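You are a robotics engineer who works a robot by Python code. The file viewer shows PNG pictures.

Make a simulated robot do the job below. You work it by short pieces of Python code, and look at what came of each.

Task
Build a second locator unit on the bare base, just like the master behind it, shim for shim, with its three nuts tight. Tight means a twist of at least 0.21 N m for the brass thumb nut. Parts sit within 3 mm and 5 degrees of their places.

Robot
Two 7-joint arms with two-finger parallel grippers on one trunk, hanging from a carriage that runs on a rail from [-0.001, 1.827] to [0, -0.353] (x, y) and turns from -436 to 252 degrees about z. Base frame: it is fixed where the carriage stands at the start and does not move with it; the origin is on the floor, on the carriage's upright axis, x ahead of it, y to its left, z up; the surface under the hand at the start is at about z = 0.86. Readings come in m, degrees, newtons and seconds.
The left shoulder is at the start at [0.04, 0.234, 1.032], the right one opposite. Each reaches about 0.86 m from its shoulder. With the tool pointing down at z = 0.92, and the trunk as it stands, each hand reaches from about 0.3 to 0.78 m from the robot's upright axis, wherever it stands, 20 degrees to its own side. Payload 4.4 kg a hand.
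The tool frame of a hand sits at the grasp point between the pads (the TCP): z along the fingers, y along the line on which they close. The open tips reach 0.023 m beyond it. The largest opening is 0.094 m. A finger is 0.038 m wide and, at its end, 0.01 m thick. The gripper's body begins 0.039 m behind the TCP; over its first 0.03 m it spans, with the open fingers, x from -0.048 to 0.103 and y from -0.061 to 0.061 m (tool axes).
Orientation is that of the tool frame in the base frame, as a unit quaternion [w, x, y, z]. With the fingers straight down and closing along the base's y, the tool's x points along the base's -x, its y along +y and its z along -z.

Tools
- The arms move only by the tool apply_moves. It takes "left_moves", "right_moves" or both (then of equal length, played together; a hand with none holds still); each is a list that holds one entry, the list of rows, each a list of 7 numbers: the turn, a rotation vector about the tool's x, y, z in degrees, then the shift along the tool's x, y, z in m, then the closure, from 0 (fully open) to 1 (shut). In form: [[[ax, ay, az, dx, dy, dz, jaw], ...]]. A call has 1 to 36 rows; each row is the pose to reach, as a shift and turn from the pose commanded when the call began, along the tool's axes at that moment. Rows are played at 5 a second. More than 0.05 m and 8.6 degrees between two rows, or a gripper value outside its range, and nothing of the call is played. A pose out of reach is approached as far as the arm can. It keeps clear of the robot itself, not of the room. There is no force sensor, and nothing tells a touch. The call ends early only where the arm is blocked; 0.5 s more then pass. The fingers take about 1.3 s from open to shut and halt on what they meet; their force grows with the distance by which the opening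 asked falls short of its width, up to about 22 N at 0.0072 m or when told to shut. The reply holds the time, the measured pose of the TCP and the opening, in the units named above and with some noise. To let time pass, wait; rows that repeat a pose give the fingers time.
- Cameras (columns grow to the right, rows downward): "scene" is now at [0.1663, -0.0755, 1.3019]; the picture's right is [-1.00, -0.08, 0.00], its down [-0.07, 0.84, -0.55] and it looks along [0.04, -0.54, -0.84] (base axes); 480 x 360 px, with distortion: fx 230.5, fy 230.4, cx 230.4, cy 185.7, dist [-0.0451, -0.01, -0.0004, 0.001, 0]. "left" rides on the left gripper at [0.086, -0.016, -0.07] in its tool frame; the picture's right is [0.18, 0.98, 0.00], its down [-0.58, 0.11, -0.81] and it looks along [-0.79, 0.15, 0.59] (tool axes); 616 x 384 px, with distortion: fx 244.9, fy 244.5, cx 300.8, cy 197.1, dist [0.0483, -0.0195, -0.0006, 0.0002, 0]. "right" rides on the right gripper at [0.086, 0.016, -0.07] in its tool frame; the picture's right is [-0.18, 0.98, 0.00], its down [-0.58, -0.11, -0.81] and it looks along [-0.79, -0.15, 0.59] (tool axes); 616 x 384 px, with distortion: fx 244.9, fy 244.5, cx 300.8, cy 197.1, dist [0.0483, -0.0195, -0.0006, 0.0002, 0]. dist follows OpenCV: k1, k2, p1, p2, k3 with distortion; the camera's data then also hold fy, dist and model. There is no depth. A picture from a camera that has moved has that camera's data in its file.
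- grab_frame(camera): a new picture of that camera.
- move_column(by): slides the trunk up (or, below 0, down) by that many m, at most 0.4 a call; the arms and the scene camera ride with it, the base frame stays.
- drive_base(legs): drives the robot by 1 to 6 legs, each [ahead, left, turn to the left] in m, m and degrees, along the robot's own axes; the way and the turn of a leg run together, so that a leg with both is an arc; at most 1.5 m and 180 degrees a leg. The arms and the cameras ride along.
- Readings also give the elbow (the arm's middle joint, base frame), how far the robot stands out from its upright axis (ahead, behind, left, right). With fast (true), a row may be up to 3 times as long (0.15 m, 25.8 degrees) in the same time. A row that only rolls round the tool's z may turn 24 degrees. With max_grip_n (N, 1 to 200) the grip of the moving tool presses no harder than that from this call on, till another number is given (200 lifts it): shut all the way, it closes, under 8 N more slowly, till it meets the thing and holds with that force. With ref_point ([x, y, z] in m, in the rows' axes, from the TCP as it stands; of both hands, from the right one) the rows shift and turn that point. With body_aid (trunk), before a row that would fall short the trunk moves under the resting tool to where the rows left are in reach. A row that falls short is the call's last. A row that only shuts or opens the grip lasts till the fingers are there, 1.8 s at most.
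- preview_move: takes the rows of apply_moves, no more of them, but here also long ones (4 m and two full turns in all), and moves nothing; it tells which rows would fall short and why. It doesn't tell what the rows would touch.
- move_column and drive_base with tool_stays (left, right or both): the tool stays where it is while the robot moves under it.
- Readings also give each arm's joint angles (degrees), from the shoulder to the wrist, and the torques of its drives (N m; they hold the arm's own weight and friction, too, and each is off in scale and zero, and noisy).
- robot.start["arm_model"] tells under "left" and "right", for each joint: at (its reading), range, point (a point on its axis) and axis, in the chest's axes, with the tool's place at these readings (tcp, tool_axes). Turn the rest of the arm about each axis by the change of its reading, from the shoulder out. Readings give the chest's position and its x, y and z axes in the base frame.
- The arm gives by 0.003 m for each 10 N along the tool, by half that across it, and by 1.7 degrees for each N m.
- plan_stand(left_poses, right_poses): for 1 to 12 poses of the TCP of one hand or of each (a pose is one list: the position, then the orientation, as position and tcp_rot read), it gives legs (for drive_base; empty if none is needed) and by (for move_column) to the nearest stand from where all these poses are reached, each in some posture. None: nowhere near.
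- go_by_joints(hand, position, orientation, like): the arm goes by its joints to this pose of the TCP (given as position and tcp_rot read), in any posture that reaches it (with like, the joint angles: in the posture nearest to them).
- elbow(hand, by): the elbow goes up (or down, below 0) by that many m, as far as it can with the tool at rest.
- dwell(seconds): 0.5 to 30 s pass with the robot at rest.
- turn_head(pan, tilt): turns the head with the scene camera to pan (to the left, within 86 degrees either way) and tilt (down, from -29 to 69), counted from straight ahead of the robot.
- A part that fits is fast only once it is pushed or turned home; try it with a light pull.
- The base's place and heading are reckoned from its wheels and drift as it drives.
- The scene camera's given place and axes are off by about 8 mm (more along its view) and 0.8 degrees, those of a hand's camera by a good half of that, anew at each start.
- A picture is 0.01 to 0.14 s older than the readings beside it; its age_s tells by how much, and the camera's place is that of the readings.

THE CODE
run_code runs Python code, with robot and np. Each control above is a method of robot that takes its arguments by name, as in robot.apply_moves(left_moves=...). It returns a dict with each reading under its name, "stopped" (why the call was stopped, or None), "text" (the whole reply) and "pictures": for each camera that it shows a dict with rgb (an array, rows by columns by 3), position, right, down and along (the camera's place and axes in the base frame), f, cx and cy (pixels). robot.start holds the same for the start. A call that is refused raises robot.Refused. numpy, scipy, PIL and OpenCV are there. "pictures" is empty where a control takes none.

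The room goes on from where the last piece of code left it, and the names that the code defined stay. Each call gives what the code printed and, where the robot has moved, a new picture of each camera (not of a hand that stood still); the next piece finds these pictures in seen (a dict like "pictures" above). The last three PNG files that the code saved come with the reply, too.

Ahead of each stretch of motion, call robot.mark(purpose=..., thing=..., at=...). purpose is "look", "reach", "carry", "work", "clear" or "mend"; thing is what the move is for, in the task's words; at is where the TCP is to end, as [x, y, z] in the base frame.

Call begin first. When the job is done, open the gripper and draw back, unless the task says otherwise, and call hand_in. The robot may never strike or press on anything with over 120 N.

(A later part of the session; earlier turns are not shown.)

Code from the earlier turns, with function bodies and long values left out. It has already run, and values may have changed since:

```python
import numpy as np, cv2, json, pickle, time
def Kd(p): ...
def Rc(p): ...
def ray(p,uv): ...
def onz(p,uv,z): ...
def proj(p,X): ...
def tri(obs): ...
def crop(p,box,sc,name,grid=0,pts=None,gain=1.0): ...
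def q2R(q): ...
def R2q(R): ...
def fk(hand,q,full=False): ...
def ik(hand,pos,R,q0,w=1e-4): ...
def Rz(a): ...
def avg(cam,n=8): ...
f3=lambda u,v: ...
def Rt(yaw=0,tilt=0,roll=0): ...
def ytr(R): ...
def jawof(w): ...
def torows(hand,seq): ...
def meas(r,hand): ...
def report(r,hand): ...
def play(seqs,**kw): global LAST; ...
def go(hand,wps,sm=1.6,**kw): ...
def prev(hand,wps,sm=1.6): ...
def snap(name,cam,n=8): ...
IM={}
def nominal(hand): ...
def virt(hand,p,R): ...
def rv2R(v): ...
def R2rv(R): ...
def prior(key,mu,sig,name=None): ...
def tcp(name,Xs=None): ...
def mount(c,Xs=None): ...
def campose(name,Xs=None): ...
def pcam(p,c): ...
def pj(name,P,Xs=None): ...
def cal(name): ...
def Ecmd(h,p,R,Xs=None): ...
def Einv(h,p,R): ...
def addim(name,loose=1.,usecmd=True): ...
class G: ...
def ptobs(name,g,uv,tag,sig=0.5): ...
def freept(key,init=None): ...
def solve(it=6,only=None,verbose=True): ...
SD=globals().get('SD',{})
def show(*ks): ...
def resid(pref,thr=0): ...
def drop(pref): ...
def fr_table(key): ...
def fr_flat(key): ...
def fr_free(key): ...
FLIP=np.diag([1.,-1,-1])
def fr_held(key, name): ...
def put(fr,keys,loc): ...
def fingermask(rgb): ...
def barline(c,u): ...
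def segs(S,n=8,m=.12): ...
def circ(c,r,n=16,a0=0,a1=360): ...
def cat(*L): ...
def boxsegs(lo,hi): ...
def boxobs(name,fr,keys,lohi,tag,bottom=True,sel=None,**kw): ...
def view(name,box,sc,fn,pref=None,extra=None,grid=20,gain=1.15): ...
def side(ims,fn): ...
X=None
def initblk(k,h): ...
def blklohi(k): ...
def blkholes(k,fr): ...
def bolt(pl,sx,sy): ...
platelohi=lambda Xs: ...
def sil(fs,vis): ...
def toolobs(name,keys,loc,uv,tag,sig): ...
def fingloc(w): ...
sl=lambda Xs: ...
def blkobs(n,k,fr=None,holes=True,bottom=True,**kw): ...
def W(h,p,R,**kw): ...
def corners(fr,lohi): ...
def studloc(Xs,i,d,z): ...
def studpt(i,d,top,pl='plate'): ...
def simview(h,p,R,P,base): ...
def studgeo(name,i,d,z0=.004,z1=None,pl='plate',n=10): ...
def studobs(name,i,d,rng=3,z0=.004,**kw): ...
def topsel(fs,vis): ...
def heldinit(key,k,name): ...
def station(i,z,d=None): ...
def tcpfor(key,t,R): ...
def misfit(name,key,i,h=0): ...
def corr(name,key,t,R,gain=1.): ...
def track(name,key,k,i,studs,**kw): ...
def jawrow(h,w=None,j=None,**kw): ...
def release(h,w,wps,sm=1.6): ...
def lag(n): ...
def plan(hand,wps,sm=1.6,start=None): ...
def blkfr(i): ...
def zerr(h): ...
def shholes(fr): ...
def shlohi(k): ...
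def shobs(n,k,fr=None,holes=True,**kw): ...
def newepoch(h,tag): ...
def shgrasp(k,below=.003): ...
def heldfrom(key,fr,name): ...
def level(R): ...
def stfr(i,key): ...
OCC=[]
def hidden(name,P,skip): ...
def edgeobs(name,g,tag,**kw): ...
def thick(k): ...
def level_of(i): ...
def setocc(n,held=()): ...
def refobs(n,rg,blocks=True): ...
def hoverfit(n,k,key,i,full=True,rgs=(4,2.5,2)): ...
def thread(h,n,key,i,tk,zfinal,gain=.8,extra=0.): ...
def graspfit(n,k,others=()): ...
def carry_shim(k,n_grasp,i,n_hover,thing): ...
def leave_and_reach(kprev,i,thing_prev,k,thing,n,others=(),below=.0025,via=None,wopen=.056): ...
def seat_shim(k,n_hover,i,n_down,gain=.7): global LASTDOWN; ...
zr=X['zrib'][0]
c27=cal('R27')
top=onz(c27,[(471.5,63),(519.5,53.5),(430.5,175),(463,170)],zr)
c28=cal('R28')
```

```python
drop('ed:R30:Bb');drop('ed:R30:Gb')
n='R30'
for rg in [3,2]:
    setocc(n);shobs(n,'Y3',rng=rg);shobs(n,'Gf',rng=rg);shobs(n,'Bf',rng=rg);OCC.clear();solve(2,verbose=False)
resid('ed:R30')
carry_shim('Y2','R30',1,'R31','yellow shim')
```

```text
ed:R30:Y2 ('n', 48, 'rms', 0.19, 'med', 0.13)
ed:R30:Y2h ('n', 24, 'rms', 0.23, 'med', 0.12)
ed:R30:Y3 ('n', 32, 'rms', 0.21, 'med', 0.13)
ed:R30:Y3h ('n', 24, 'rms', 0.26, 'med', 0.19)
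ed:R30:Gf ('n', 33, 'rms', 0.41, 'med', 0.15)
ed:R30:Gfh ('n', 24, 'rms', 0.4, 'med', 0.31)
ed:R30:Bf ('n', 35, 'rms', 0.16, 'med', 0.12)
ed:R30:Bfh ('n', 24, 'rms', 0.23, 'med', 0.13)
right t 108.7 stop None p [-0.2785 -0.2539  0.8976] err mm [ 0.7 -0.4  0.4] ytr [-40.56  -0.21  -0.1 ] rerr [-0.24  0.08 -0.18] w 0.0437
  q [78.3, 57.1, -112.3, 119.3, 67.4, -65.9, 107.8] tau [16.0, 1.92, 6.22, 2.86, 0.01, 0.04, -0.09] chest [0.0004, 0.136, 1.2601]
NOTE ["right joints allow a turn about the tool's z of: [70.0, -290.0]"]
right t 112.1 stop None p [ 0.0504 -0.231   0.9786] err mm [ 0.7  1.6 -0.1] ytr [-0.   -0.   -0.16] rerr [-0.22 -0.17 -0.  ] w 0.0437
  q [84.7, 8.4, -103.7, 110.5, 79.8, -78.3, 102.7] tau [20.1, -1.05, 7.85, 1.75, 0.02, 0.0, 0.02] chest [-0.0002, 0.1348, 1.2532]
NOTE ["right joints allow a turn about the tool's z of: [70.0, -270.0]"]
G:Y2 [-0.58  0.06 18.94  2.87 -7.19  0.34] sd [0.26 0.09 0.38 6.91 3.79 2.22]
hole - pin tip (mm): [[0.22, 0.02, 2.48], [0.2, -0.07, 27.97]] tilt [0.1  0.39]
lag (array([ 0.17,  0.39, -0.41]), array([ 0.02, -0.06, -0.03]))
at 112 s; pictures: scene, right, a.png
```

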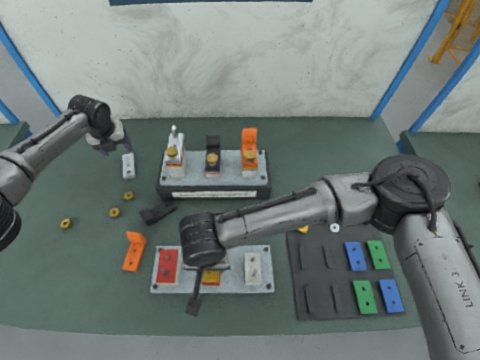

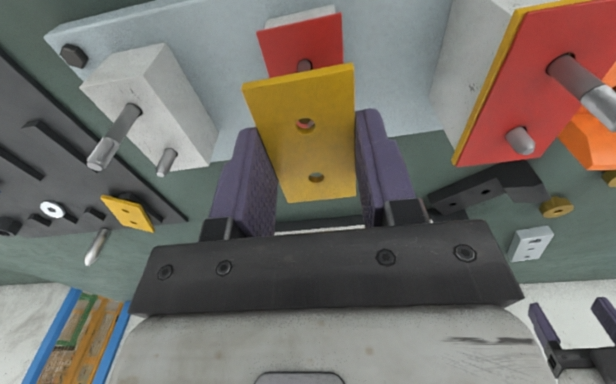

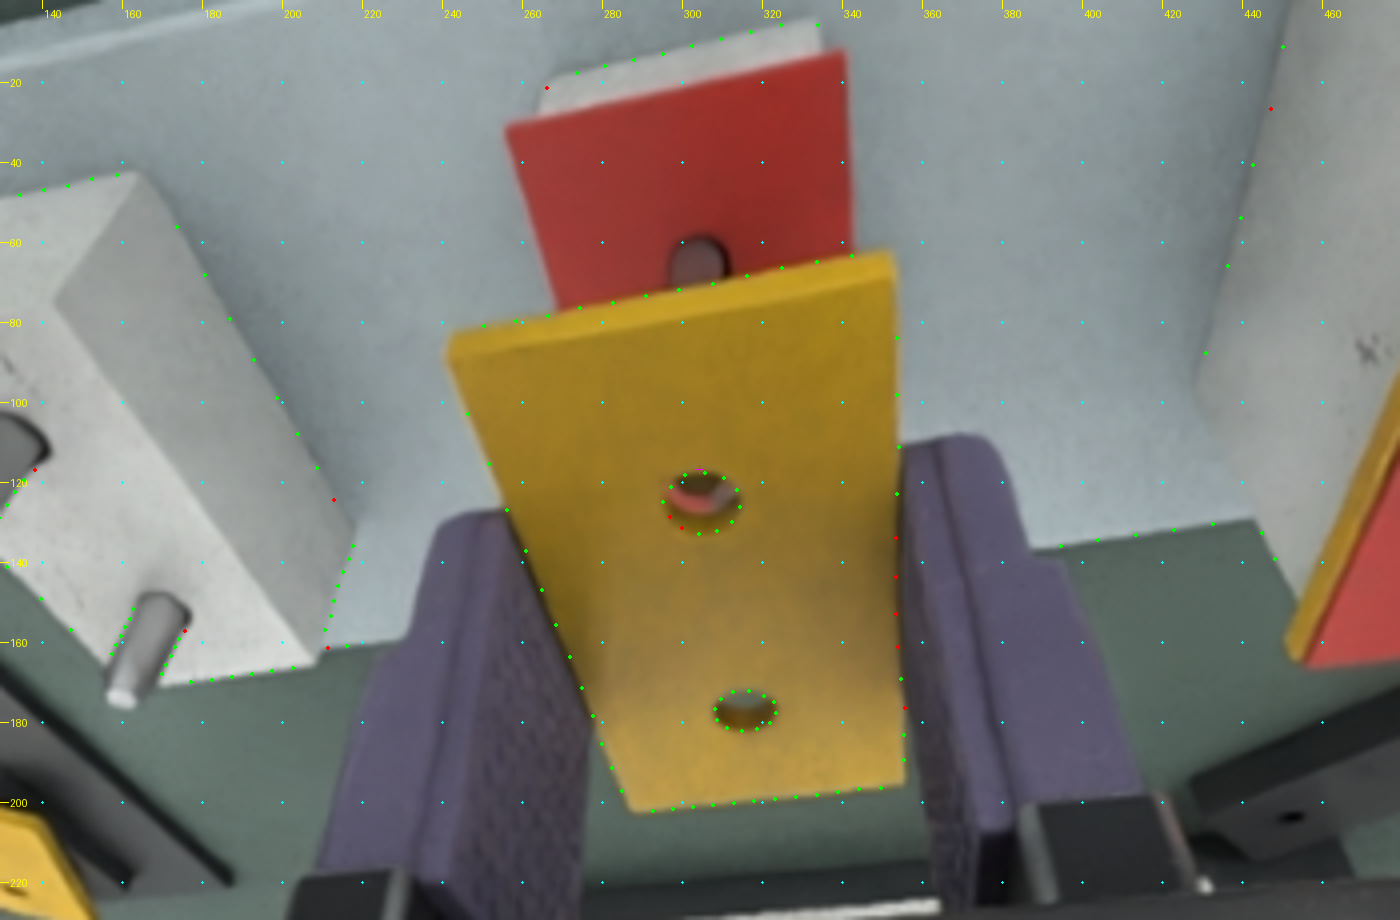

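```python
seat_shim('Y2','R31',1,'R32')
```

```text
right t 113.4 stop None p [ 0.0499 -0.2321  0.9725] err mm [0.3 0.5 1.8] ytr [ 0.08  0.   -0.16] rerr [-0.22 -0.17 -0.09] w 0.0437
  q [84.0, 8.3, -104.3, 110.1, 79.0, -77.9, 102.6] tau [19.98, -1.42, 7.69, 1.45, -0.12, 0.1, 0.06] chest [-0.0003, 0.1348, 1.2532]
NOTE ["right joints allow a turn about the tool's z of: [70.0, -270.0]"]
entry lag [-0.3885  0.7657  1.0448]
right t 115.1 stop None p [ 0.0502 -0.2325  0.9312] err mm [0.6 0.1 1.6] ytr [ 0.08  0.   -0.16] rerr [-0.22 -0.17 -0.09] w 0.0437
  q [80.1, 7.7, -107.0, 107.4, 74.8, -75.7, 101.8] tau [19.29, -1.27, 7.44, 2.6, -0.05, 0.02, 0.05] chest [-0.0003, 0.1348, 1.2532]
NOTE ["right joints allow a turn about the tool's z of: [90.0, -270.0]"]
seat lag [-0.303   0.2726  1.2781]
G:Y2b [ -0.01   0.05  18.88   0.06 -14.86  -1.5 ] sd [0.19 0.08 0.25 8.97 5.05 2.47]
hole - pin tip (mm): [[0.02, 0.53, -45.85], [0.1, 0.44, -20.09]] tilt [-0.13  0.83]
lag (array([0.1 , 0.51, 0.4 ]), array([ 0.02, -0.12,  0.01]))
seat would read -47.09208270574656
at 115 s; pictures: scene, right
```

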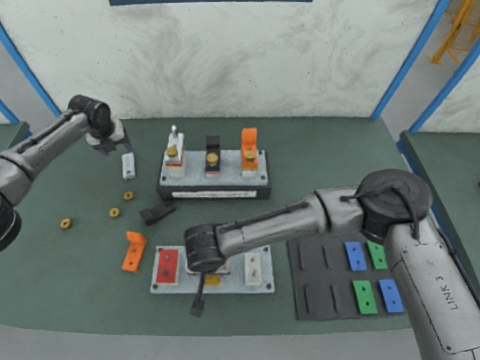

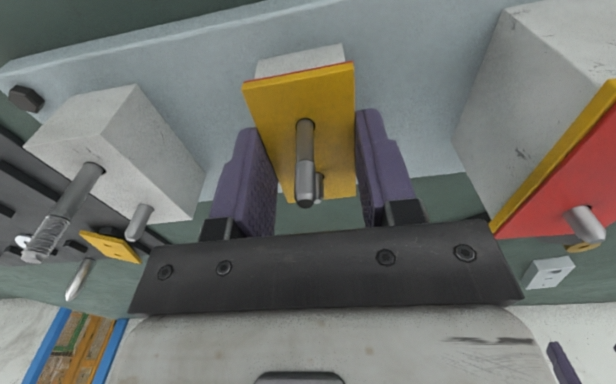

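```python
leave_and_reach('Y2',1,'yellow shim','Bb','blue shim','R33',['Gb'],below=.002,wopen=.054)
```

```text
right t 117.0 stop None p [ 0.0498 -0.231   0.9852] err mm [ 0.2  1.6 -0.4] ytr [ 0.08  0.   -0.16] rerr [-0.22 -0.17 -0.09] w 0.0535
  q [85.6, 8.6, -102.9, 111.2, 80.9, -79.0, 102.8] tau [19.62, -0.64, 7.65, 1.61, -0.05, 0.06, -0.04] chest [0.0008, 0.1353, 1.2503]
NOTE ["right joints allow a turn about the tool's z of: [70.0, -270.0]"]
right t 120.5 stop None p [-0.349  -0.2686  0.8957] err mm [ 0.7 -0.  -0.5] ytr [ 0.08  0.   -0.16] rerr [-0.22 -0.17  0.1 ] w 0.0535
  q [83.4, 64.4, -116.0, 114.9, 72.6, -62.7, 54.3] tau [14.49, 1.74, 6.56, 1.91, -0.15, 0.06, 0.02] chest [0.0009, 0.1353, 1.2506]
NOTE ["right joints allow a turn about the tool's z of: [120.0, -230.0]"]
ed:R33:Bb ('n', 46, 'rms', 0.81, 'med', 0.37)
ed:R33:Bbh ('n', 24, 'rms', 0.51, 'med', 0.2)
ed:R33:Gb ('n', 27, 'rms', 0.16, 'med', 0.11)
ed:R33:Gbh ('n', 14, 'rms', 0.42, 'med', 0.42)
(array([-0.05,  0.71, -0.79]), array([-0.  , -0.11, -0.2 ]))
in tool [-0.8361  0.2719 19.4885] [-0.0915 -0.1008 -0.0806]
at 121 s; pictures: scene, right
```

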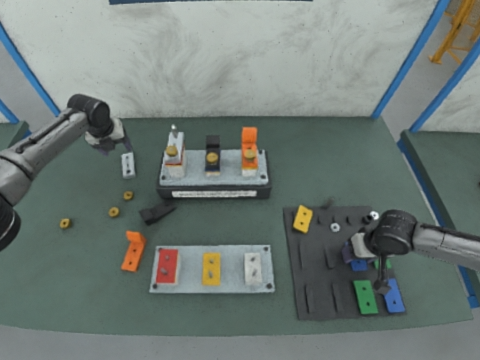

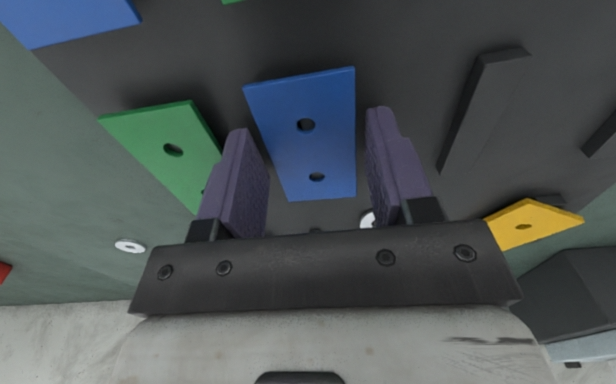

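```python
prior('t:B',[.002],.0001);prior('t:R',[.001],.0001);prior('t:Y',[.004],.0001);prior('t:G',[.003],.0002)
n='R33'
for rg in [3,2]:
    setocc(n);shobs(n,'Bb',rng=rg);shobs(n,'Y3',rng=rg);OCC.clear();solve(2,verbose=False)
resid('ed:R33');show('t:B','zrib','dM');t,R=tcp(n);print(R.T@(X['P:Bb'][:3]-t)*1000,lag(n))
view(n,(200,50,400,220),6,'a.png',extra=corners(fr_free('P:Bb'),shlohi('Bb')))
```

```text
ed:R33:Bb ('n', 48, 'rms', 0.64, 'med', 0.49)
ed:R33:Bbh ('n', 23, 'rms', 0.45, 'med', 0.23)
ed:R33:Gb ('n', 27, 'rms', 0.36, 'med', 0.2)
ed:R33:Gbh ('n', 14, 'rms', 0.66, 'med', 0.54)
ed:R33:Y3 [ 0.06  0.2   0.06  0.03 -0.18 -0.16 -0.02  0.09  0.15  0.07  0.03  0.09]
t:B [1.61] sd [0.08]
zrib [874.76] sd [0.37]
dM [79.66 43.44  4.32] sd [0.09 0.06 0.02]
[-0.6915  0.2794 19.2116] (array([-0.05,  0.59, -0.52]), array([ 0.02, -0.12, -0.27]))
at 121 s; pictures: a.png
```

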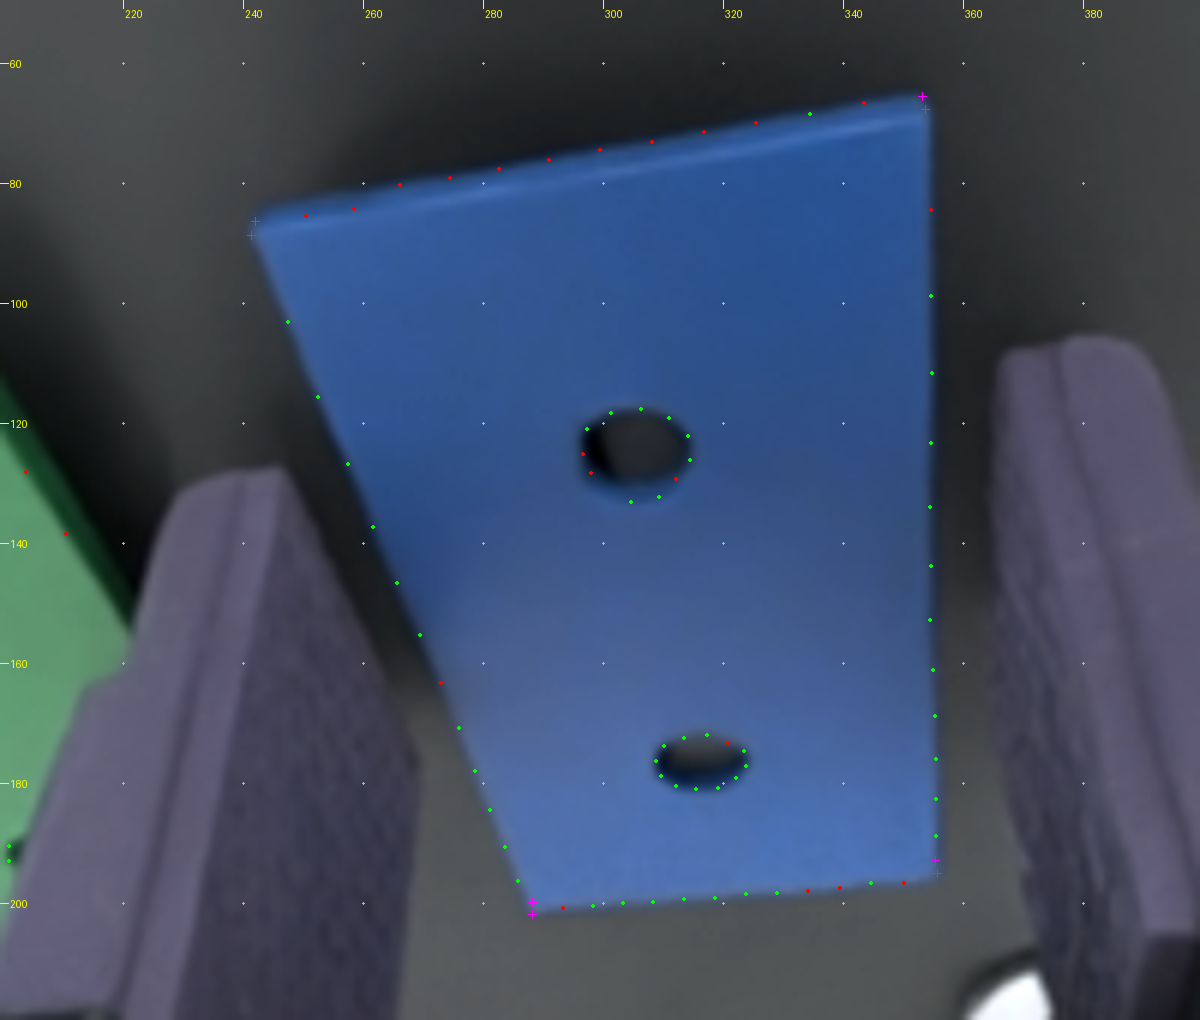

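```python
drop('ed:R33:Bb');drop('ed:R33:Gb')
X['P:Bb2']=X['P:Bb'].copy();prior('P:Bb2',X['P:Bb'].copy(),[.002,.002,.0004,.05,.004,.004])
for rg in [3,2]:
    setocc('R33');shobs('R33','Bb',fr=fr_free('P:Bb2'),rng=rg);OCC.clear();solve(2,verbose=False)
print(X['P:Bb2']-X['P:Bb']);resid('ed:R33');show('t:B')
X['P:Bb_old']=X['P:Bb'].copy()
_hf=heldfrom
def heldfrom(key,fr,name): return _hf(key,fr_free('P:Bb2') if key=='G:Bb' else fr,name)
carry_shim('Bb','R33',1,'R34','blue shim')
```

```text
[ 0.0001  0.0003  0.0004 -0.0042  0.0049 -0.0045]
ed:R33:Y3 [ 0.1   0.23  0.08  0.04 -0.18 -0.17 -0.04  0.06  0.19  0.1   0.05  0.11]
ed:R33:Bb ('n', 48, 'rms', 0.33, 'med', 0.23)
ed:R33:Bbh ('n', 24, 'rms', 0.5, 'med', 0.35)
t:B [1.71] sd [0.08]
right t 121.8 stop None p [-0.3493 -0.2688  0.8956] err mm [ 0.4 -0.2 -0.6] ytr [-0.    0.08 -0.08] rerr [-0.14 -0.25  0.18] w 0.0432
  q [83.4, 64.4, -115.9, 115.0, 72.6, -62.8, 54.4] tau [14.85, 1.19, 6.67, 2.62, -0.05, 0.08, 0.01] chest [0.0008, 0.1353, 1.2506]
NOTE ["right joints allow a turn about the tool's z of: [120.0, -230.0]"]
right t 125.3 stop None p [ 0.0502 -0.2318  0.9766] err mm [ 0.3  0.6 -0.4] ytr [-0.   -0.   -0.16] rerr [-0.22 -0.17 -0.  ] w 0.0432
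  q [84.1, 8.4, -103.4, 110.6, 79.4, -78.8, 102.7] tau [19.92, -0.04, 7.56, 2.14, -0.12, 0.05, -0.01] chest [0.0005, 0.1354, 1.2531]
NOTE ["right joints allow a turn about the tool's z of: [70.0, -270.0]"]
G:Bb [ -0.24   0.08  19.44 -23.64  -2.87   0.41] sd [0.28 0.09 0.36 6.16 3.78 2.13]
hole - pin tip (mm): [[0.32, 1.12, 2.75], [0.29, 1.02, 28.02]] tilt [-1.42  0.09]
lag (array([ 0.01,  0.83, -0.39]), array([ 0.07, -0.06, -0.03]))
ed:R34:stud20 ('n', 27, 'rms', 0.61, 'med', 0.43)
at 125 s; pictures: scene, right, a.png
```

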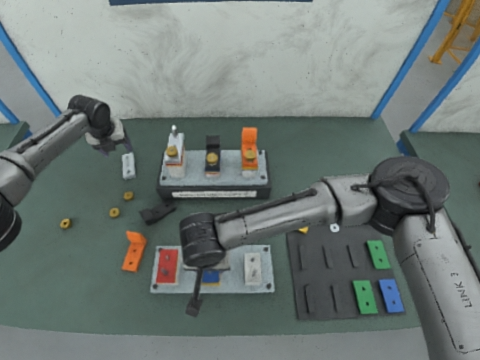

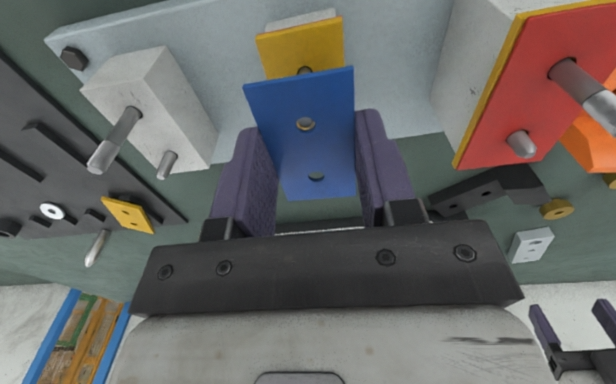

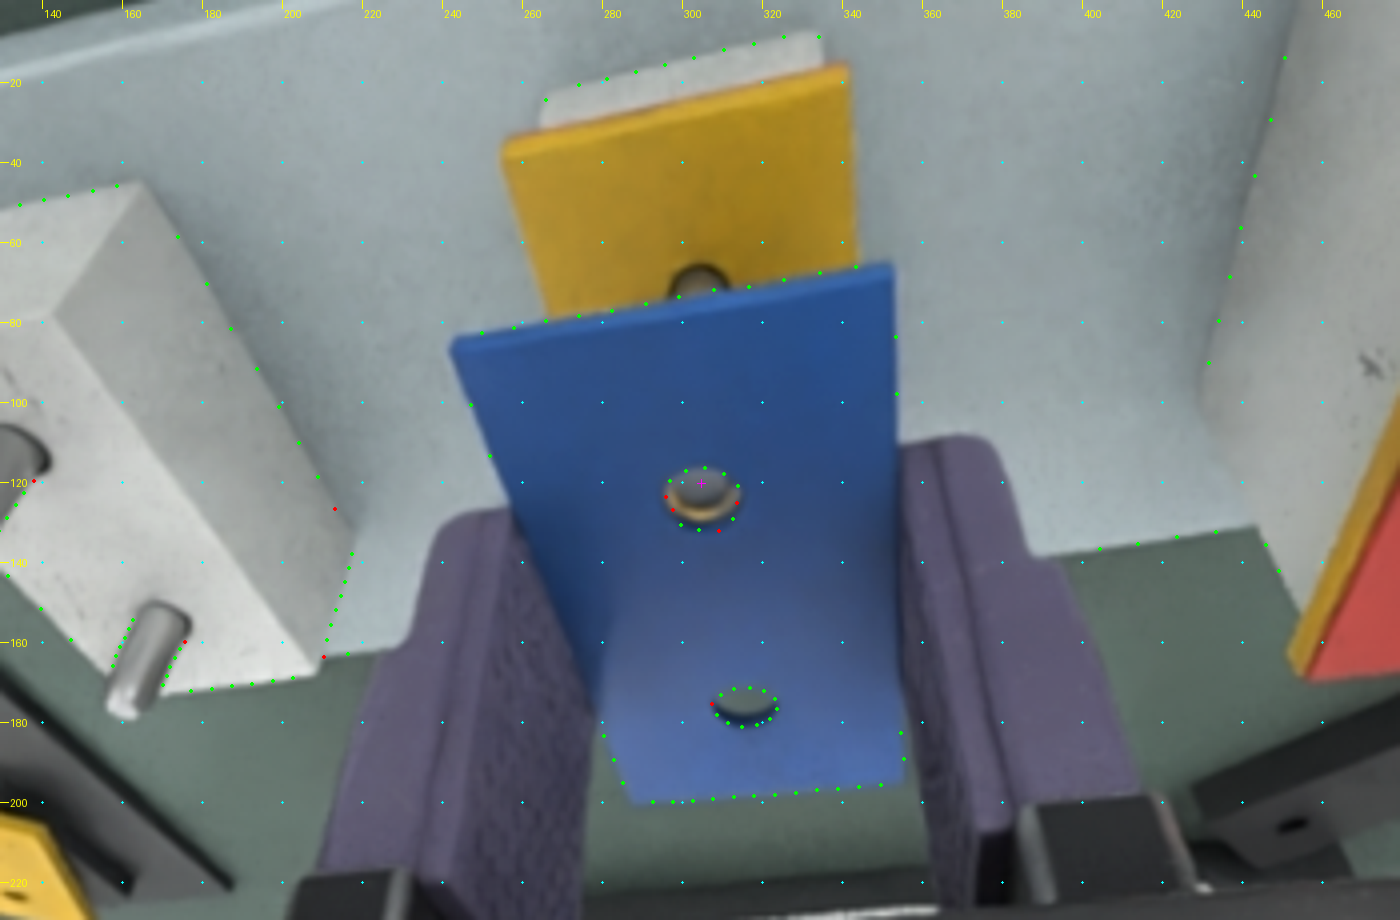

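```python
seat_shim('Bb','R34',1,'R35',gain=.8)
```

```text
right t 126.4 stop None p [ 0.0485 -0.2321  0.9693] err mm [-1.1  1.2  0.5] ytr [-0.    0.08 -0.08] rerr [-0.14 -0.25 -0.  ] w 0.0432
  q [83.4, 8.4, -103.9, 110.0, 78.6, -78.3, 102.4] tau [19.99, -1.13, 8.08, 1.8, -0.07, 0.06, -0.06] chest [0.0005, 0.1353, 1.2531]
NOTE ["right joints allow a turn about the tool's z of: [70.0, -270.0]"]
entry lag [-0.9505  0.951   0.4575]
right t 127.8 stop None p [ 0.0501 -0.2324  0.9344] err mm [0.5 0.9 1.3] ytr [ 0.08 -0.08 -0.08] rerr [-0.14 -0.08 -0.08] w 0.0432
  q [80.2, 7.9, -106.2, 107.6, 75.1, -76.5, 101.7] tau [19.17, -1.39, 5.85, 0.83, -0.61, 0.07, -0.04] chest [0.0004, 0.1356, 1.2533]
NOTE ["right joints allow a turn about the tool's z of: [90.0, -270.0]"]
seat lag [-0.069   1.0832  1.5774]
G:Bbb [ -0.05   0.13  19.53 -13.44  -8.6   -1.79] sd [0.18 0.08 0.24 7.52 3.98 2.22]
hole - pin tip (mm): [[0.22, 0.47, -39.52], [0.3, 0.37, -14.02]] tilt [-0.76  0.46]
lag (array([0.17, 1.04, 1.48]), array([0.03, 0.02, 0.  ]))
seat would read -42.50175576519624
at 128 s; pictures: scene, right
```

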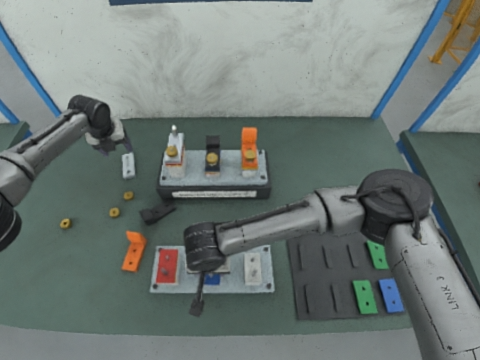

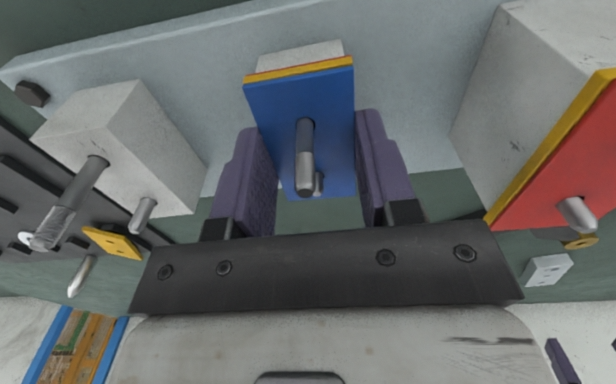

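```python
leave_and_reach('Bb',1,'blue shim','Bf','blue shim','R36',['Gf'],below=.0025,wopen=.055)
```

```text
right t 129.7 stop None p [ 0.0503 -0.2324  0.9858] err mm [0.7 0.9 0.2] ytr [ 0.08 -0.08 -0.08] rerr [-0.14 -0.08 -0.08] w 0.0551
  q [85.0, 8.7, -102.5, 110.9, 80.6, -79.5, 102.5] tau [20.26, -0.08, 7.75, 1.48, 0.01, -0.08, -0.05] chest [0.0002, 0.1362, 1.2513]
NOTE ["right joints allow a turn about the tool's z of: [70.0, -270.0]"]
right t 133.4 stop None p [-0.416  -0.1634  0.895 ] err mm [ 0.5 -1.  -0.7] ytr [ 0.08 -0.08 -0.08] rerr [-0.14 -0.08 -0.13] w 0.0551
  q [81.8, 83.9, -119.7, 126.5, 64.6, -61.2, 48.3] tau [8.57, 2.22, 5.28, 2.81, -0.09, 0.0, 0.04] chest [-0.0003, 0.1356, 1.2514]
NOTE ["right joints allow a turn about the tool's z of: [120.0, -220.0]"]
ed:R36:Bf ('n', 48, 'rms', 0.27, 'med', 0.15)
ed:R36:Bfh ('n', 24, 'rms', 0.33, 'med', 0.26)
ed:R36:Gf ('n', 37, 'rms', 0.23, 'med', 0.12)
ed:R36:Gfh ('n', 24, 'rms', 0.38, 'med', 0.29)
(array([-0.23, -0.13, -0.08]), array([ 0.07,  0.01, -0.03]))
in tool [ 0.128   0.3911 18.5436] [-0.1189 -0.0131  0.0572]
at 133 s; pictures: scene, right
```

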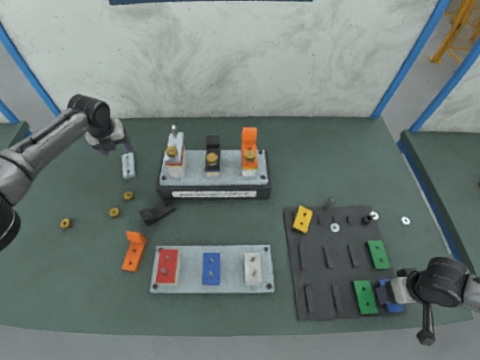

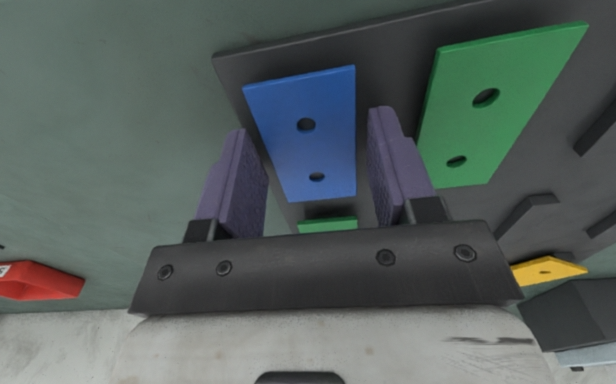

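```python
carry_shim('Bf','R36',2,'R37','blue shim')
```

```text
right t 134.6 stop None p [-0.416  -0.1635  0.895 ] err mm [ 0.5 -1.1 -0.7] ytr [ 0.08 -0.08 -0.08] rerr [-0.14 -0.08 -0.13] w 0.0434
  q [81.8, 83.9, -119.7, 126.5, 64.6, -61.1, 48.3] tau [8.79, 2.27, 5.3, 3.0, -0.03, 0.04, 0.0] chest [-0.0003, 0.1356, 1.2514]
NOTE ["right joints allow a turn about the tool's z of: [120.0, -220.0]"]
right t 138.0 stop None p [-0.0539 -0.2322  0.99  ] err mm [ 1.2  0.8 -0.6] ytr [ 0.08 -0.08 -0.08] rerr [-0.14 -0.07 -0.11] w 0.0434
  q [87.6, 24.9, -104.9, 123.1, 79.4, -78.0, 98.4] tau [18.83, 0.66, 7.17, 1.26, -0.13, 0.1, -0.02] chest [-0.0005, 0.1347, 1.2493]
NOTE ["right joints allow a turn about the tool's z of: [80.0, -270.0]"]
G:Bf [ 0.16  0.15 18.49  1.08 -0.37 -1.  ] sd [0.27 0.09 0.35 6.07 3.59 2.19]
hole - pin tip (mm): [[0.78, 0.78, 3.05], [0.85, 0.71, 30.17]] tilt [ 0.03 -0.02]
lag (array([ 0.49,  0.6 , -0.48]), array([ 0.03, -0.04,  0.05]))
ed:R37:stud11 [ 1.08  0.95  0.74  0.49  0.64  0.81 -0.71 -0.55 -0.81 -0.74  0.48  0.59]
ed:R37:Bfh ('n', 24, 'rms', 0.81, 'med', 0.23)
at 138 s; pictures: scene, right, a.png
```

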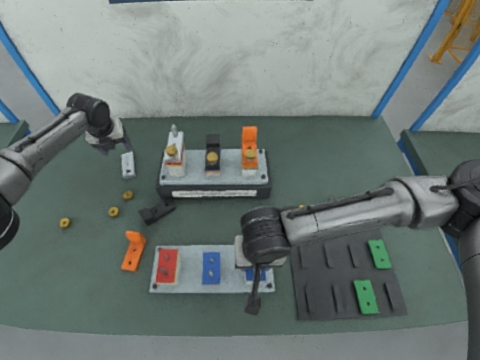

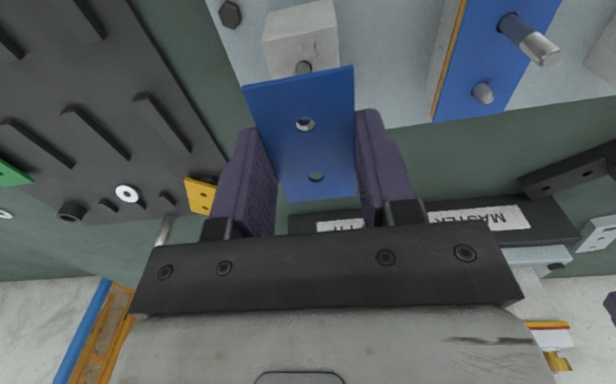

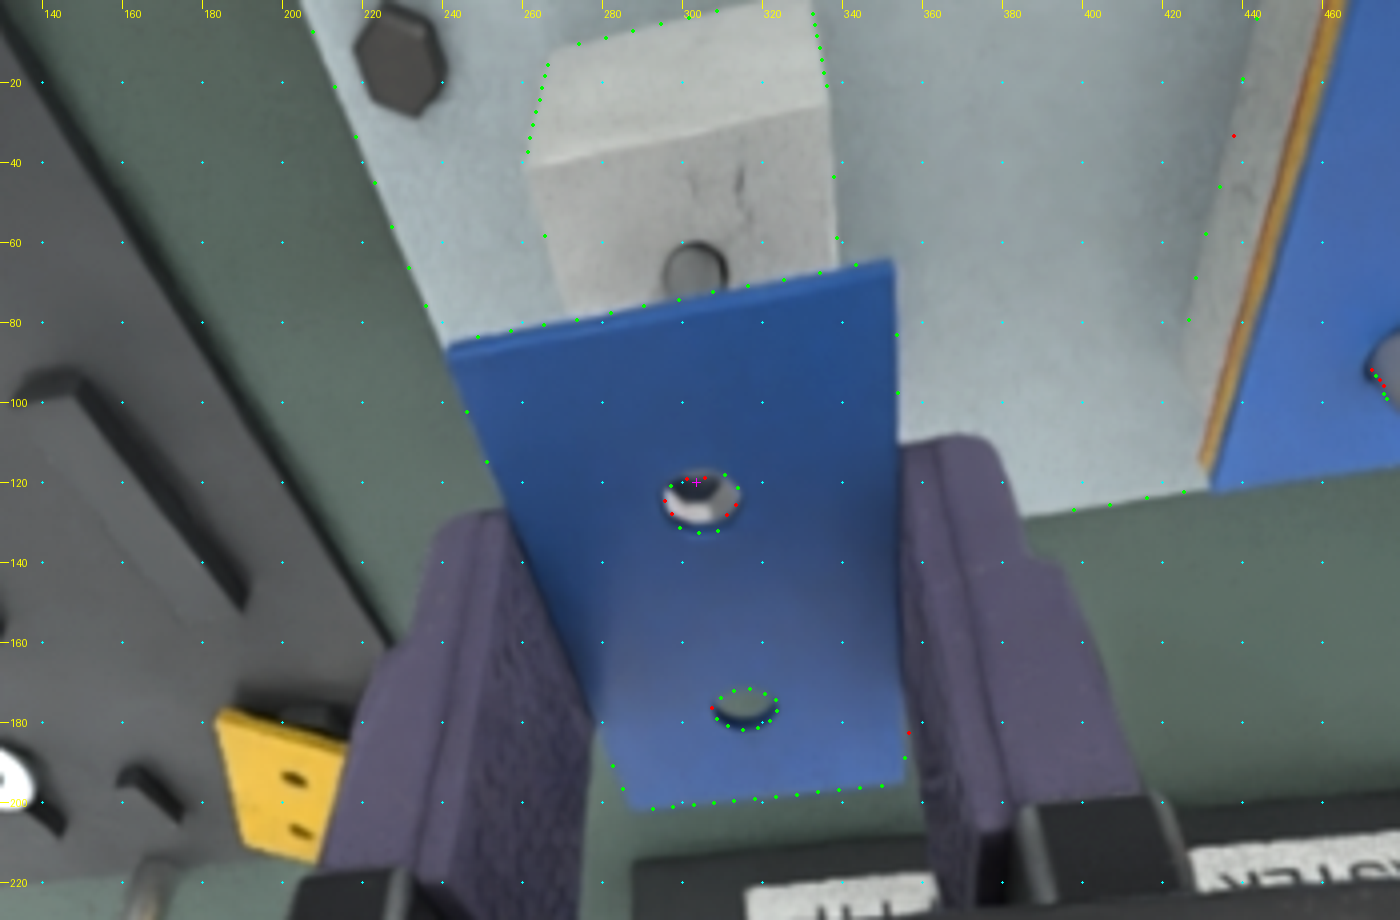

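```python
seat_shim('Bf','R37',2,'R38',gain=.8)
for n in ['R37','R38']:
    setocc(n);shobs(n,'Y3',rng=2.5);OCC.clear()
drop('ed:R38');solve(2,verbose=False)
print(X['P:Y3'][:3],np.degrees(X['P:Y3'][3:]),SD['P:Y3'])
side([crop(IM['R37'],(0,150,230,260),4,None,grid=10,gain=1.6),crop(IM['R38'],(0,160,230,320),4,None,grid=10,gain=1.6)],'a.png')
```

```text
right t 139.1 stop None p [-0.0547 -0.2338  0.9811] err mm [ 1.1 -0.2 -0.9] ytr [ 0.   -0.08 -0.08] rerr [-0.14 -0.07 -0.03] w 0.0434
  q [86.8, 25.0, -105.5, 122.7, 78.3, -77.5, 98.2] tau [19.36, 0.06, 7.1, 1.84, -0.14, 0.0, -0.01] chest [-0.0005, 0.1347, 1.2492]
NOTE ["right joints allow a turn about the tool's z of: [80.0, -270.0]"]
entry lag [ 0.6297 -0.1911 -0.332 ]
right t 140.7 stop None p [-0.0541 -0.2325  0.9418] err mm [1.7 1.1 0.6] ytr [ 0.08 -0.08 -0.08] rerr [-0.14 -0.07 -0.11] w 0.0434
  q [82.6, 24.4, -108.0, 120.2, 73.3, -75.5, 97.8] tau [18.83, -0.16, 6.8, 1.14, -0.49, 0.11, 0.06] chest [-0.0006, 0.1348, 1.2493]
NOTE ["right joints allow a turn about the tool's z of: [80.0, -270.0]"]
seat lag [0.9733 0.5894 1.0419]
G:Bfb [ 0.08  0.09 18.6   3.63 -1.19 -0.68] sd [0.19 0.08 0.25 7.28 4.02 2.16]
hole - pin tip (mm): [[-0.25, 0.19, -45.69], [-0.19, 0.12, -18.54]] tilt [0.2  0.03]
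lag (array([0.11, 0.84, 0.28]), array([ 0.03, -0.01,  0.05]))
seat would read -46.32220104566803
[-0.2181 -0.3826  0.8762] [63.5778 -4.1234 -9.1571] [0.0002 0.0003 0.0003 0.0019 0.0018 0.0032]
at 141 s; pictures: scene, right, a.png
```

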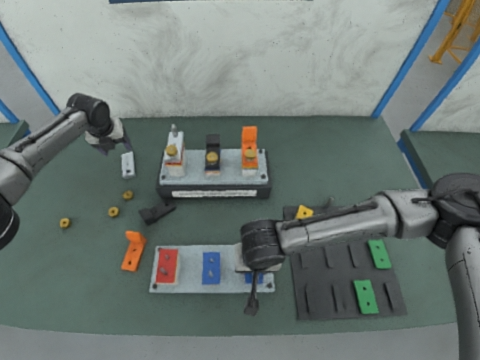

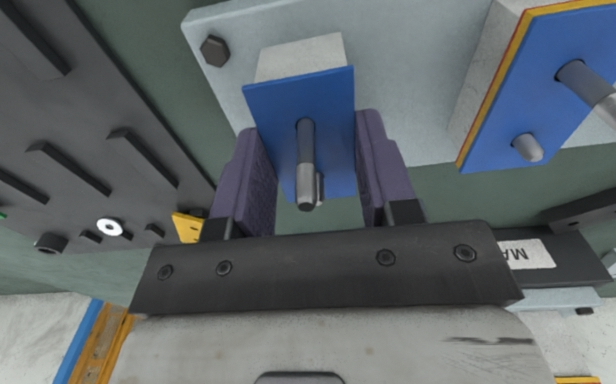

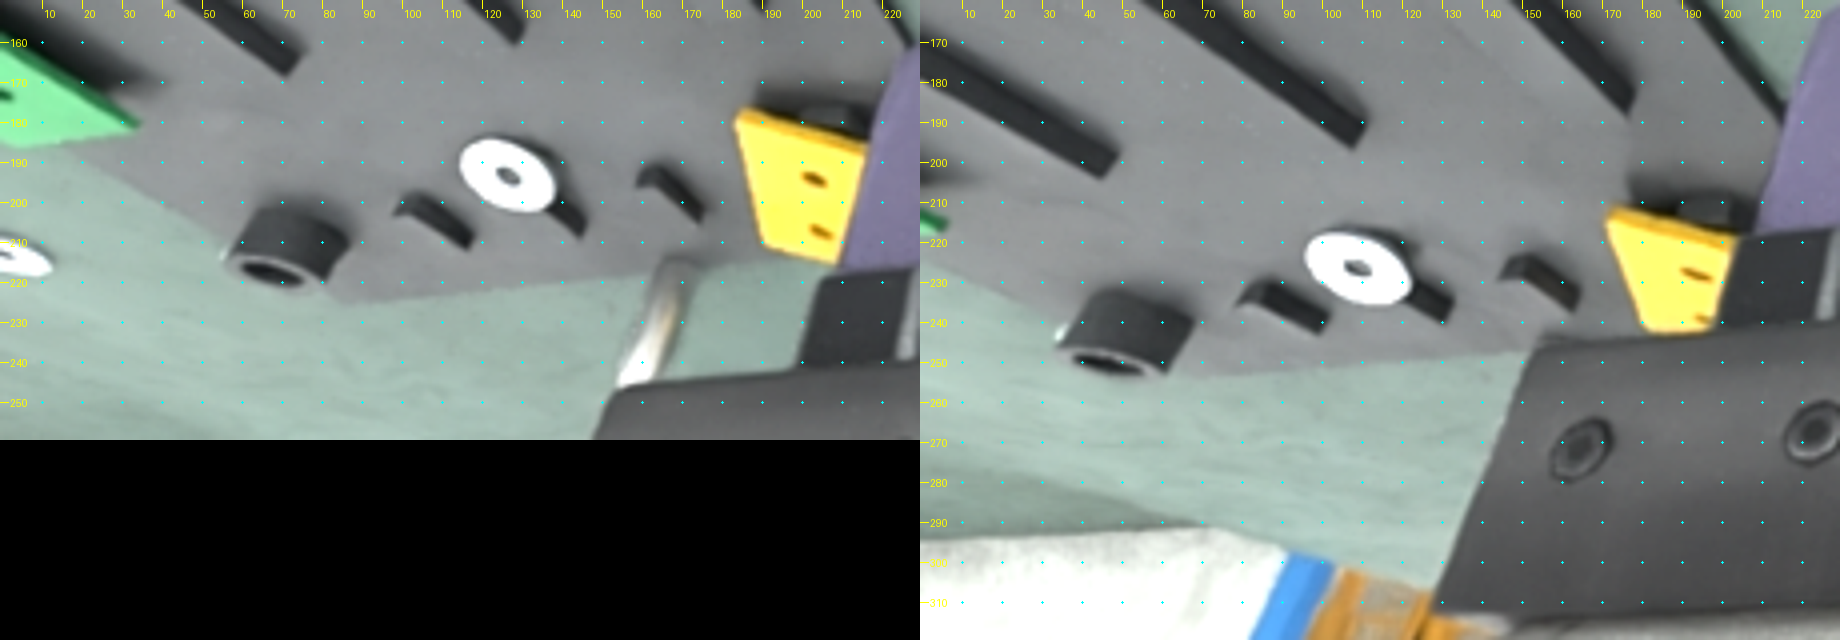

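```python
c37,c38=cal('R37'),cal('R38')
print('small rib top',onz(c37,[(158.5,195.5),(163,195.5),(174,205)],.8746),onz(c38,[(144.5,228.5),(150.5,228),(163,237)],.8746))
print('rib base',tri([(c37,(175.5,201.5)),(c38,(164.5,233)),(cal('L18'),(90,154.5))]))
print('pin tip',tri([(cal('R28'),(86.5,265.5)),(cal('L18'),(45.5,211)),(cal('R1'),(383,129.5)),(cal('S1'),(368,150)),(cal('R22'),(37.5,247.5))]))
print('washer',tri([(c37,(126.2,193)),(c38,(108.8,226)),(cal('L18'),(17.8,126.8)),(cal('R1'),(374.3,79)),(cal('R28'),(51,211))]))
t,R=fr_free('P:Y3').f(X)
for s0,dz,w in [(0,0,.052),(.012,.0005,.052)]:
    print(s0)
    for sy in(-1,1):
        print(np.array([t+R@[s0+sx*.019,sy*y,-.004+dz] for sx in(-1,1) for y in(.022,w/2+.008)]))
```

```text
small rib top [[-0.2704 -0.3624  0.8746]
 [-0.2648 -0.3634  0.8746]
 [-0.264  -0.3857  0.8746]] [[-0.2704 -0.3635  0.8746]
 [-0.2628 -0.3637  0.8746]
 [-0.2632 -0.387   0.8746]]
rib base (array([-0.2622, -0.3846,  0.87  ]), [array([0.29, 0.13]), array([-0.77, -0.29]), array([0.52, 0.33])])
pin tip (array([-0.2999, -0.4253,  0.9199]), [array([ 0.62, -0.42]), array([-0.01, -1.3 ]), array([ 0.36, -0.4 ]), array([ 0.67, -0.27]), array([0.34, 1.03])])
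washer (array([-0.3108, -0.3543,  0.872 ]), [array([0.04, 0.45]), array([-0.38, -0.18]), array([-0.46, -0.45]), array([0.17, 0.3 ]), array([ 0.36, -0.39])])
0
[[-0.2064 -0.4094  0.8744]
 [-0.1958 -0.4147  0.8763]
 [-0.1897 -0.3754  0.8772]
 [-0.1791 -0.3807  0.8791]]
[[-0.2452 -0.3899  0.8674]
 [-0.2558 -0.3845  0.8655]
 [-0.2285 -0.3558  0.8702]
 [-0.2391 -0.3505  0.8682]]
0.012
[[-0.2012 -0.3987  0.8758]
 [-0.1906 -0.404   0.8777]
 [-0.1845 -0.3646  0.8785]
 [-0.174  -0.37    0.8804]]
[[-0.24   -0.3791  0.8688]
 [-0.2506 -0.3738  0.8669]
 [-0.2233 -0.3451  0.8715]
 [-0.2339 -0.3397  0.8696]]
at 141 s; pictures: none, as the robot has not moved
```

```python
def shgrasp(k,below=.003):
    t,R=fr_free('P:'+k).f(X);Rg=R@FLIP;return t+R[:,2]*(.023-below-X['t:'+k[0]][0])+R[:,0]*(.013 if k=='Y3' else 0),Rg
leave_and_reach('Bf',2,'blue shim','Y3','yellow shim','R39',[],below=-.0004,wopen=.053)
```

```text
right t 142.3 stop None p [-0.0557 -0.2329  1.0006] err mm [0.1 0.7 1. ] ytr [ 0.08  0.   -0.16] rerr [-0.22 -0.15 -0.11] w 0.0533
  q [89.3, 25.3, -104.0, 123.9, 81.4, -78.5, 98.3] tau [19.3, -0.02, 6.79, 1.72, 0.07, -0.01, 0.02] chest [-0.0, 0.1356, 1.2437]
NOTE ["right joints allow a turn about the tool's z of: [70.0, -270.0]"]
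right t 144.8 stop None p [-0.2161 -0.3706  0.8961] err mm [ 0.9  0.3 -0. ] ytr [-26.18  -4.15  -9.21] rerr [-0.15 -0.06 -0.02] w 0.0533
  q [77.9, 44.2, -104.1, 98.4, 83.5, -60.8, 80.3] tau [20.93, 1.71, 7.33, 2.13, -0.02, 0.13, 0.05] chest [0.0006, 0.1346, 1.2466]
NOTE ["right joints allow a turn about the tool's z of: [90.0, -250.0]"]
ed:R39:Y3 ('n', 48, 'rms', 0.19, 'med', 0.14)
ed:R39:Y3h ('n', 24, 'rms', 0.23, 'med', 0.19)
(array([-0.36,  0.74, -0.3 ]), array([ 0.01, -0.08, -0.09]))
in tool [-13.5517   0.9069  18.8679] [ 0.1674 -0.0286 -0.144 ]
at 145 s; pictures: scene, right
```

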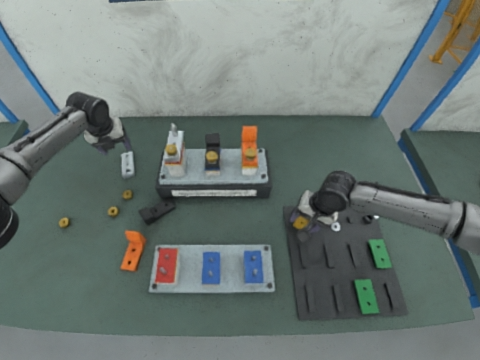

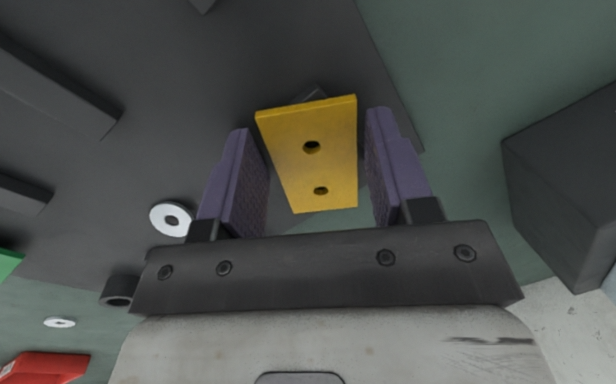

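```python
carry_shim('Y3','R39',2,'R40','yellow shim')
```

```text
right t 146.1 stop None p [-0.216  -0.3707  0.8963] err mm [1.  0.2 0.2] ytr [-26.17  -4.18  -9.36] rerr [-0.31 -0.03 -0.02] w 0.0435
  q [77.9, 44.2, -104.1, 98.4, 83.5, -60.8, 80.3] tau [20.34, 0.93, 7.5, 1.81, 0.11, 0.23, -0.04] chest [0.0006, 0.1346, 1.2466]
NOTE ["right joints allow a turn about the tool's z of: [90.0, -250.0]"]
right t 149.1 stop None p [-0.0539 -0.2191  0.9935] err mm [1.4 0.4 0.1] ytr [-0.16 -0.08  0.08] rerr [ 0.02 -0.06  0.15] w 0.0435
  q [88.4, 25.0, -104.1, 126.0, 80.0, -79.1, 101.1] tau [18.98, 0.24, 6.92, 1.87, -0.12, 0.07, 0.0] chest [-0.0003, 0.1353, 1.2401]
NOTE ["right joints allow a turn about the tool's z of: [70.0, -270.0]"]
G:Y3 [-13.7   -0.01  19.23  11.91  -5.11  -1.72] sd [0.31 0.09 0.36 6.92 3.97 2.47]
hole - pin tip (mm): [[0.26, 0.2, 2.58], [0.18, 0.14, 29.92]] tilt [0.8  0.29]
lag (array([ 0.38,  0.31, -0.4 ]), array([ 0.  ,  0.11, -0.23]))
ed:R40:stud11 [ 0.67  0.07  0.19  0.26  0.29  0.25 -0.47 -0.61 -0.86 -0.9  -1.2   0.77]
ed:R40:blkC [-1.94  1.24 -1.26  0.04  0.43 -0.01 -0.25 -0.17  0.16  0.09]
ed:R40:stud20 [-1.25 -1.03 -0.63  0.88  0.33]
at 149 s; pictures: scene, right, a.png
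```

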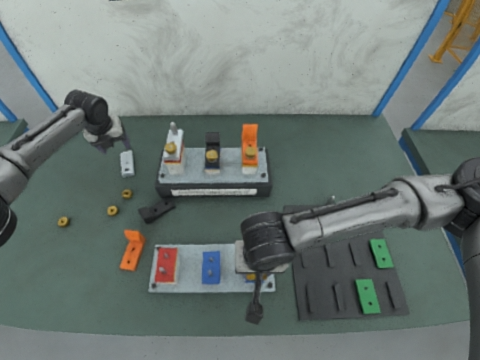

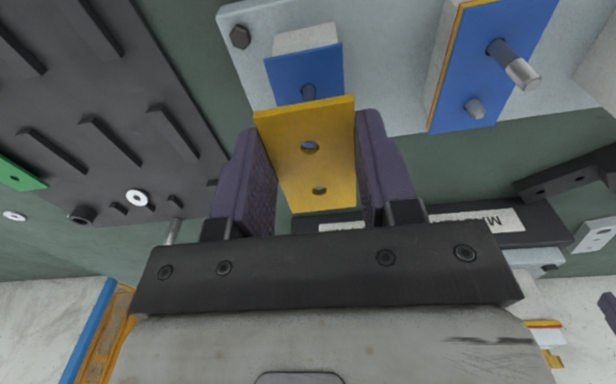

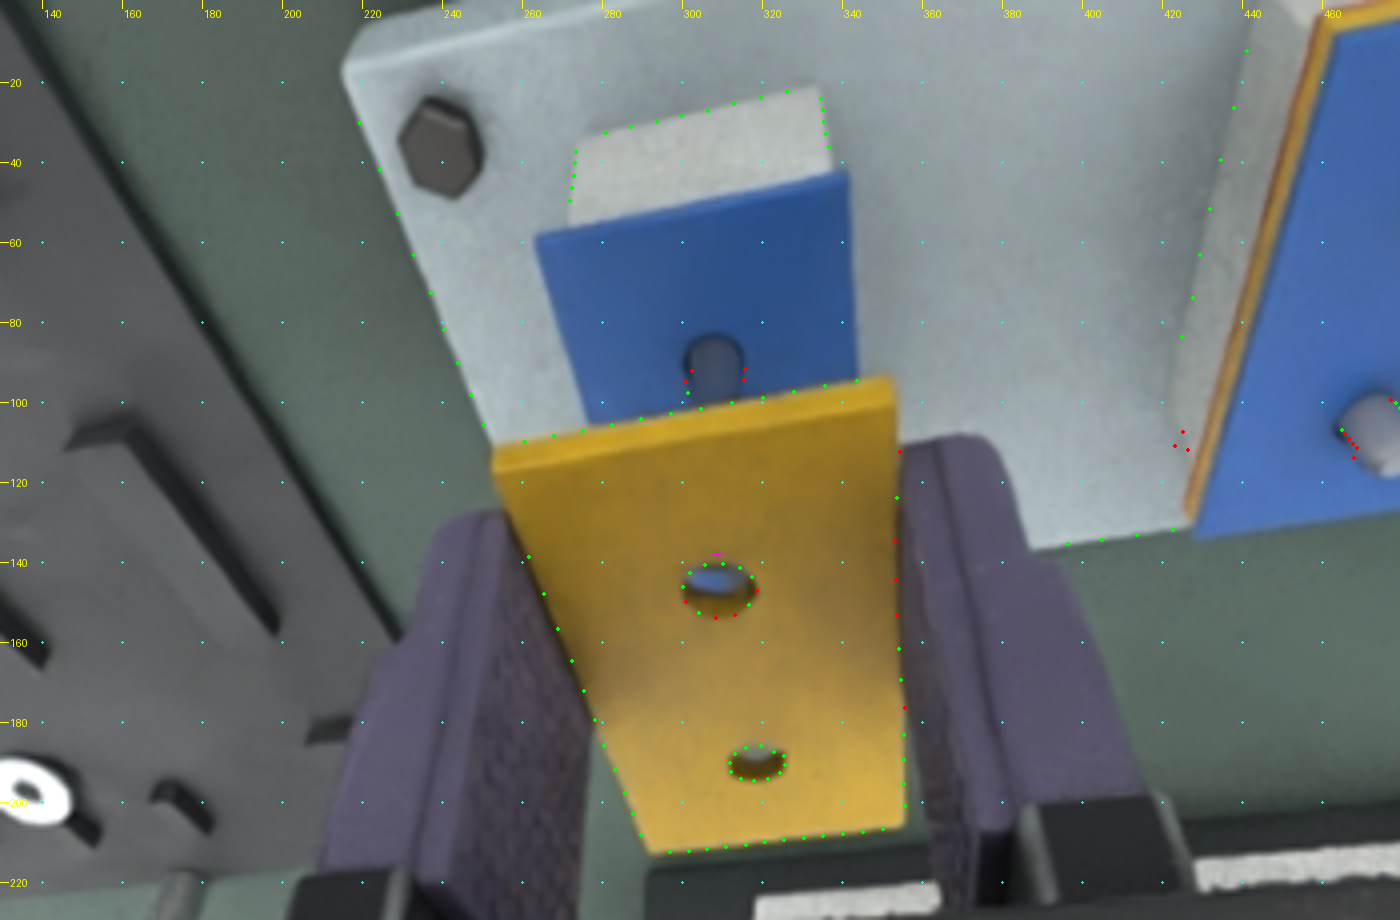

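```python
seat_shim('Y3','R40',2,'R41')
```

```text
right t 150.1 stop None p [-0.0542 -0.2181  0.9857] err mm [1.3 1.6 0.3] ytr [-0.16 -0.08  0.08] rerr [ 0.02 -0.06  0.15] w 0.0435
  q [87.7, 25.0, -104.6, 125.7, 79.0, -78.8, 101.1] tau [19.15, -0.66, 7.02, 1.72, -0.19, 0.1, 0.0] chest [-0.0003, 0.1353, 1.2401]
NOTE ["right joints allow a turn about the tool's z of: [70.0, -270.0]"]
entry lag [0.0834 1.454  0.4769]
right t 151.8 stop None p [-0.0545 -0.2186  0.9476] err mm [1.  1.1 0.7] ytr [-0.16  0.08  0.08] rerr [ 0.02 -0.23  0.15] w 0.0435
  q [83.4, 24.2, -108.0, 123.1, 73.2, -76.4, 100.9] tau [18.8, 0.08, 6.88, 2.58, -0.16, 0.21, 0.01] chest [0.0001, 0.1363, 1.2455]
NOTE ["right joints allow a turn about the tool's z of: [90.0, -280.0]"]
seat lag [0.3997 0.9277 0.2566]
G:Y3b [-13.96  -0.01  19.53  15.28  -6.35  -1.14] sd [0.25 0.08 0.27 8.73 4.82 2.66]
hole - pin tip (mm): [[0.37, 0.17, -43.8], [0.26, 0.1, -16.36]] tilt [1.   0.44]
lag (array([0.62, 0.84, 0.11]), array([-0.08,  0.12, -0.23]))
seat would read -44.47687807340882
at 152 s; pictures: scene, right
```

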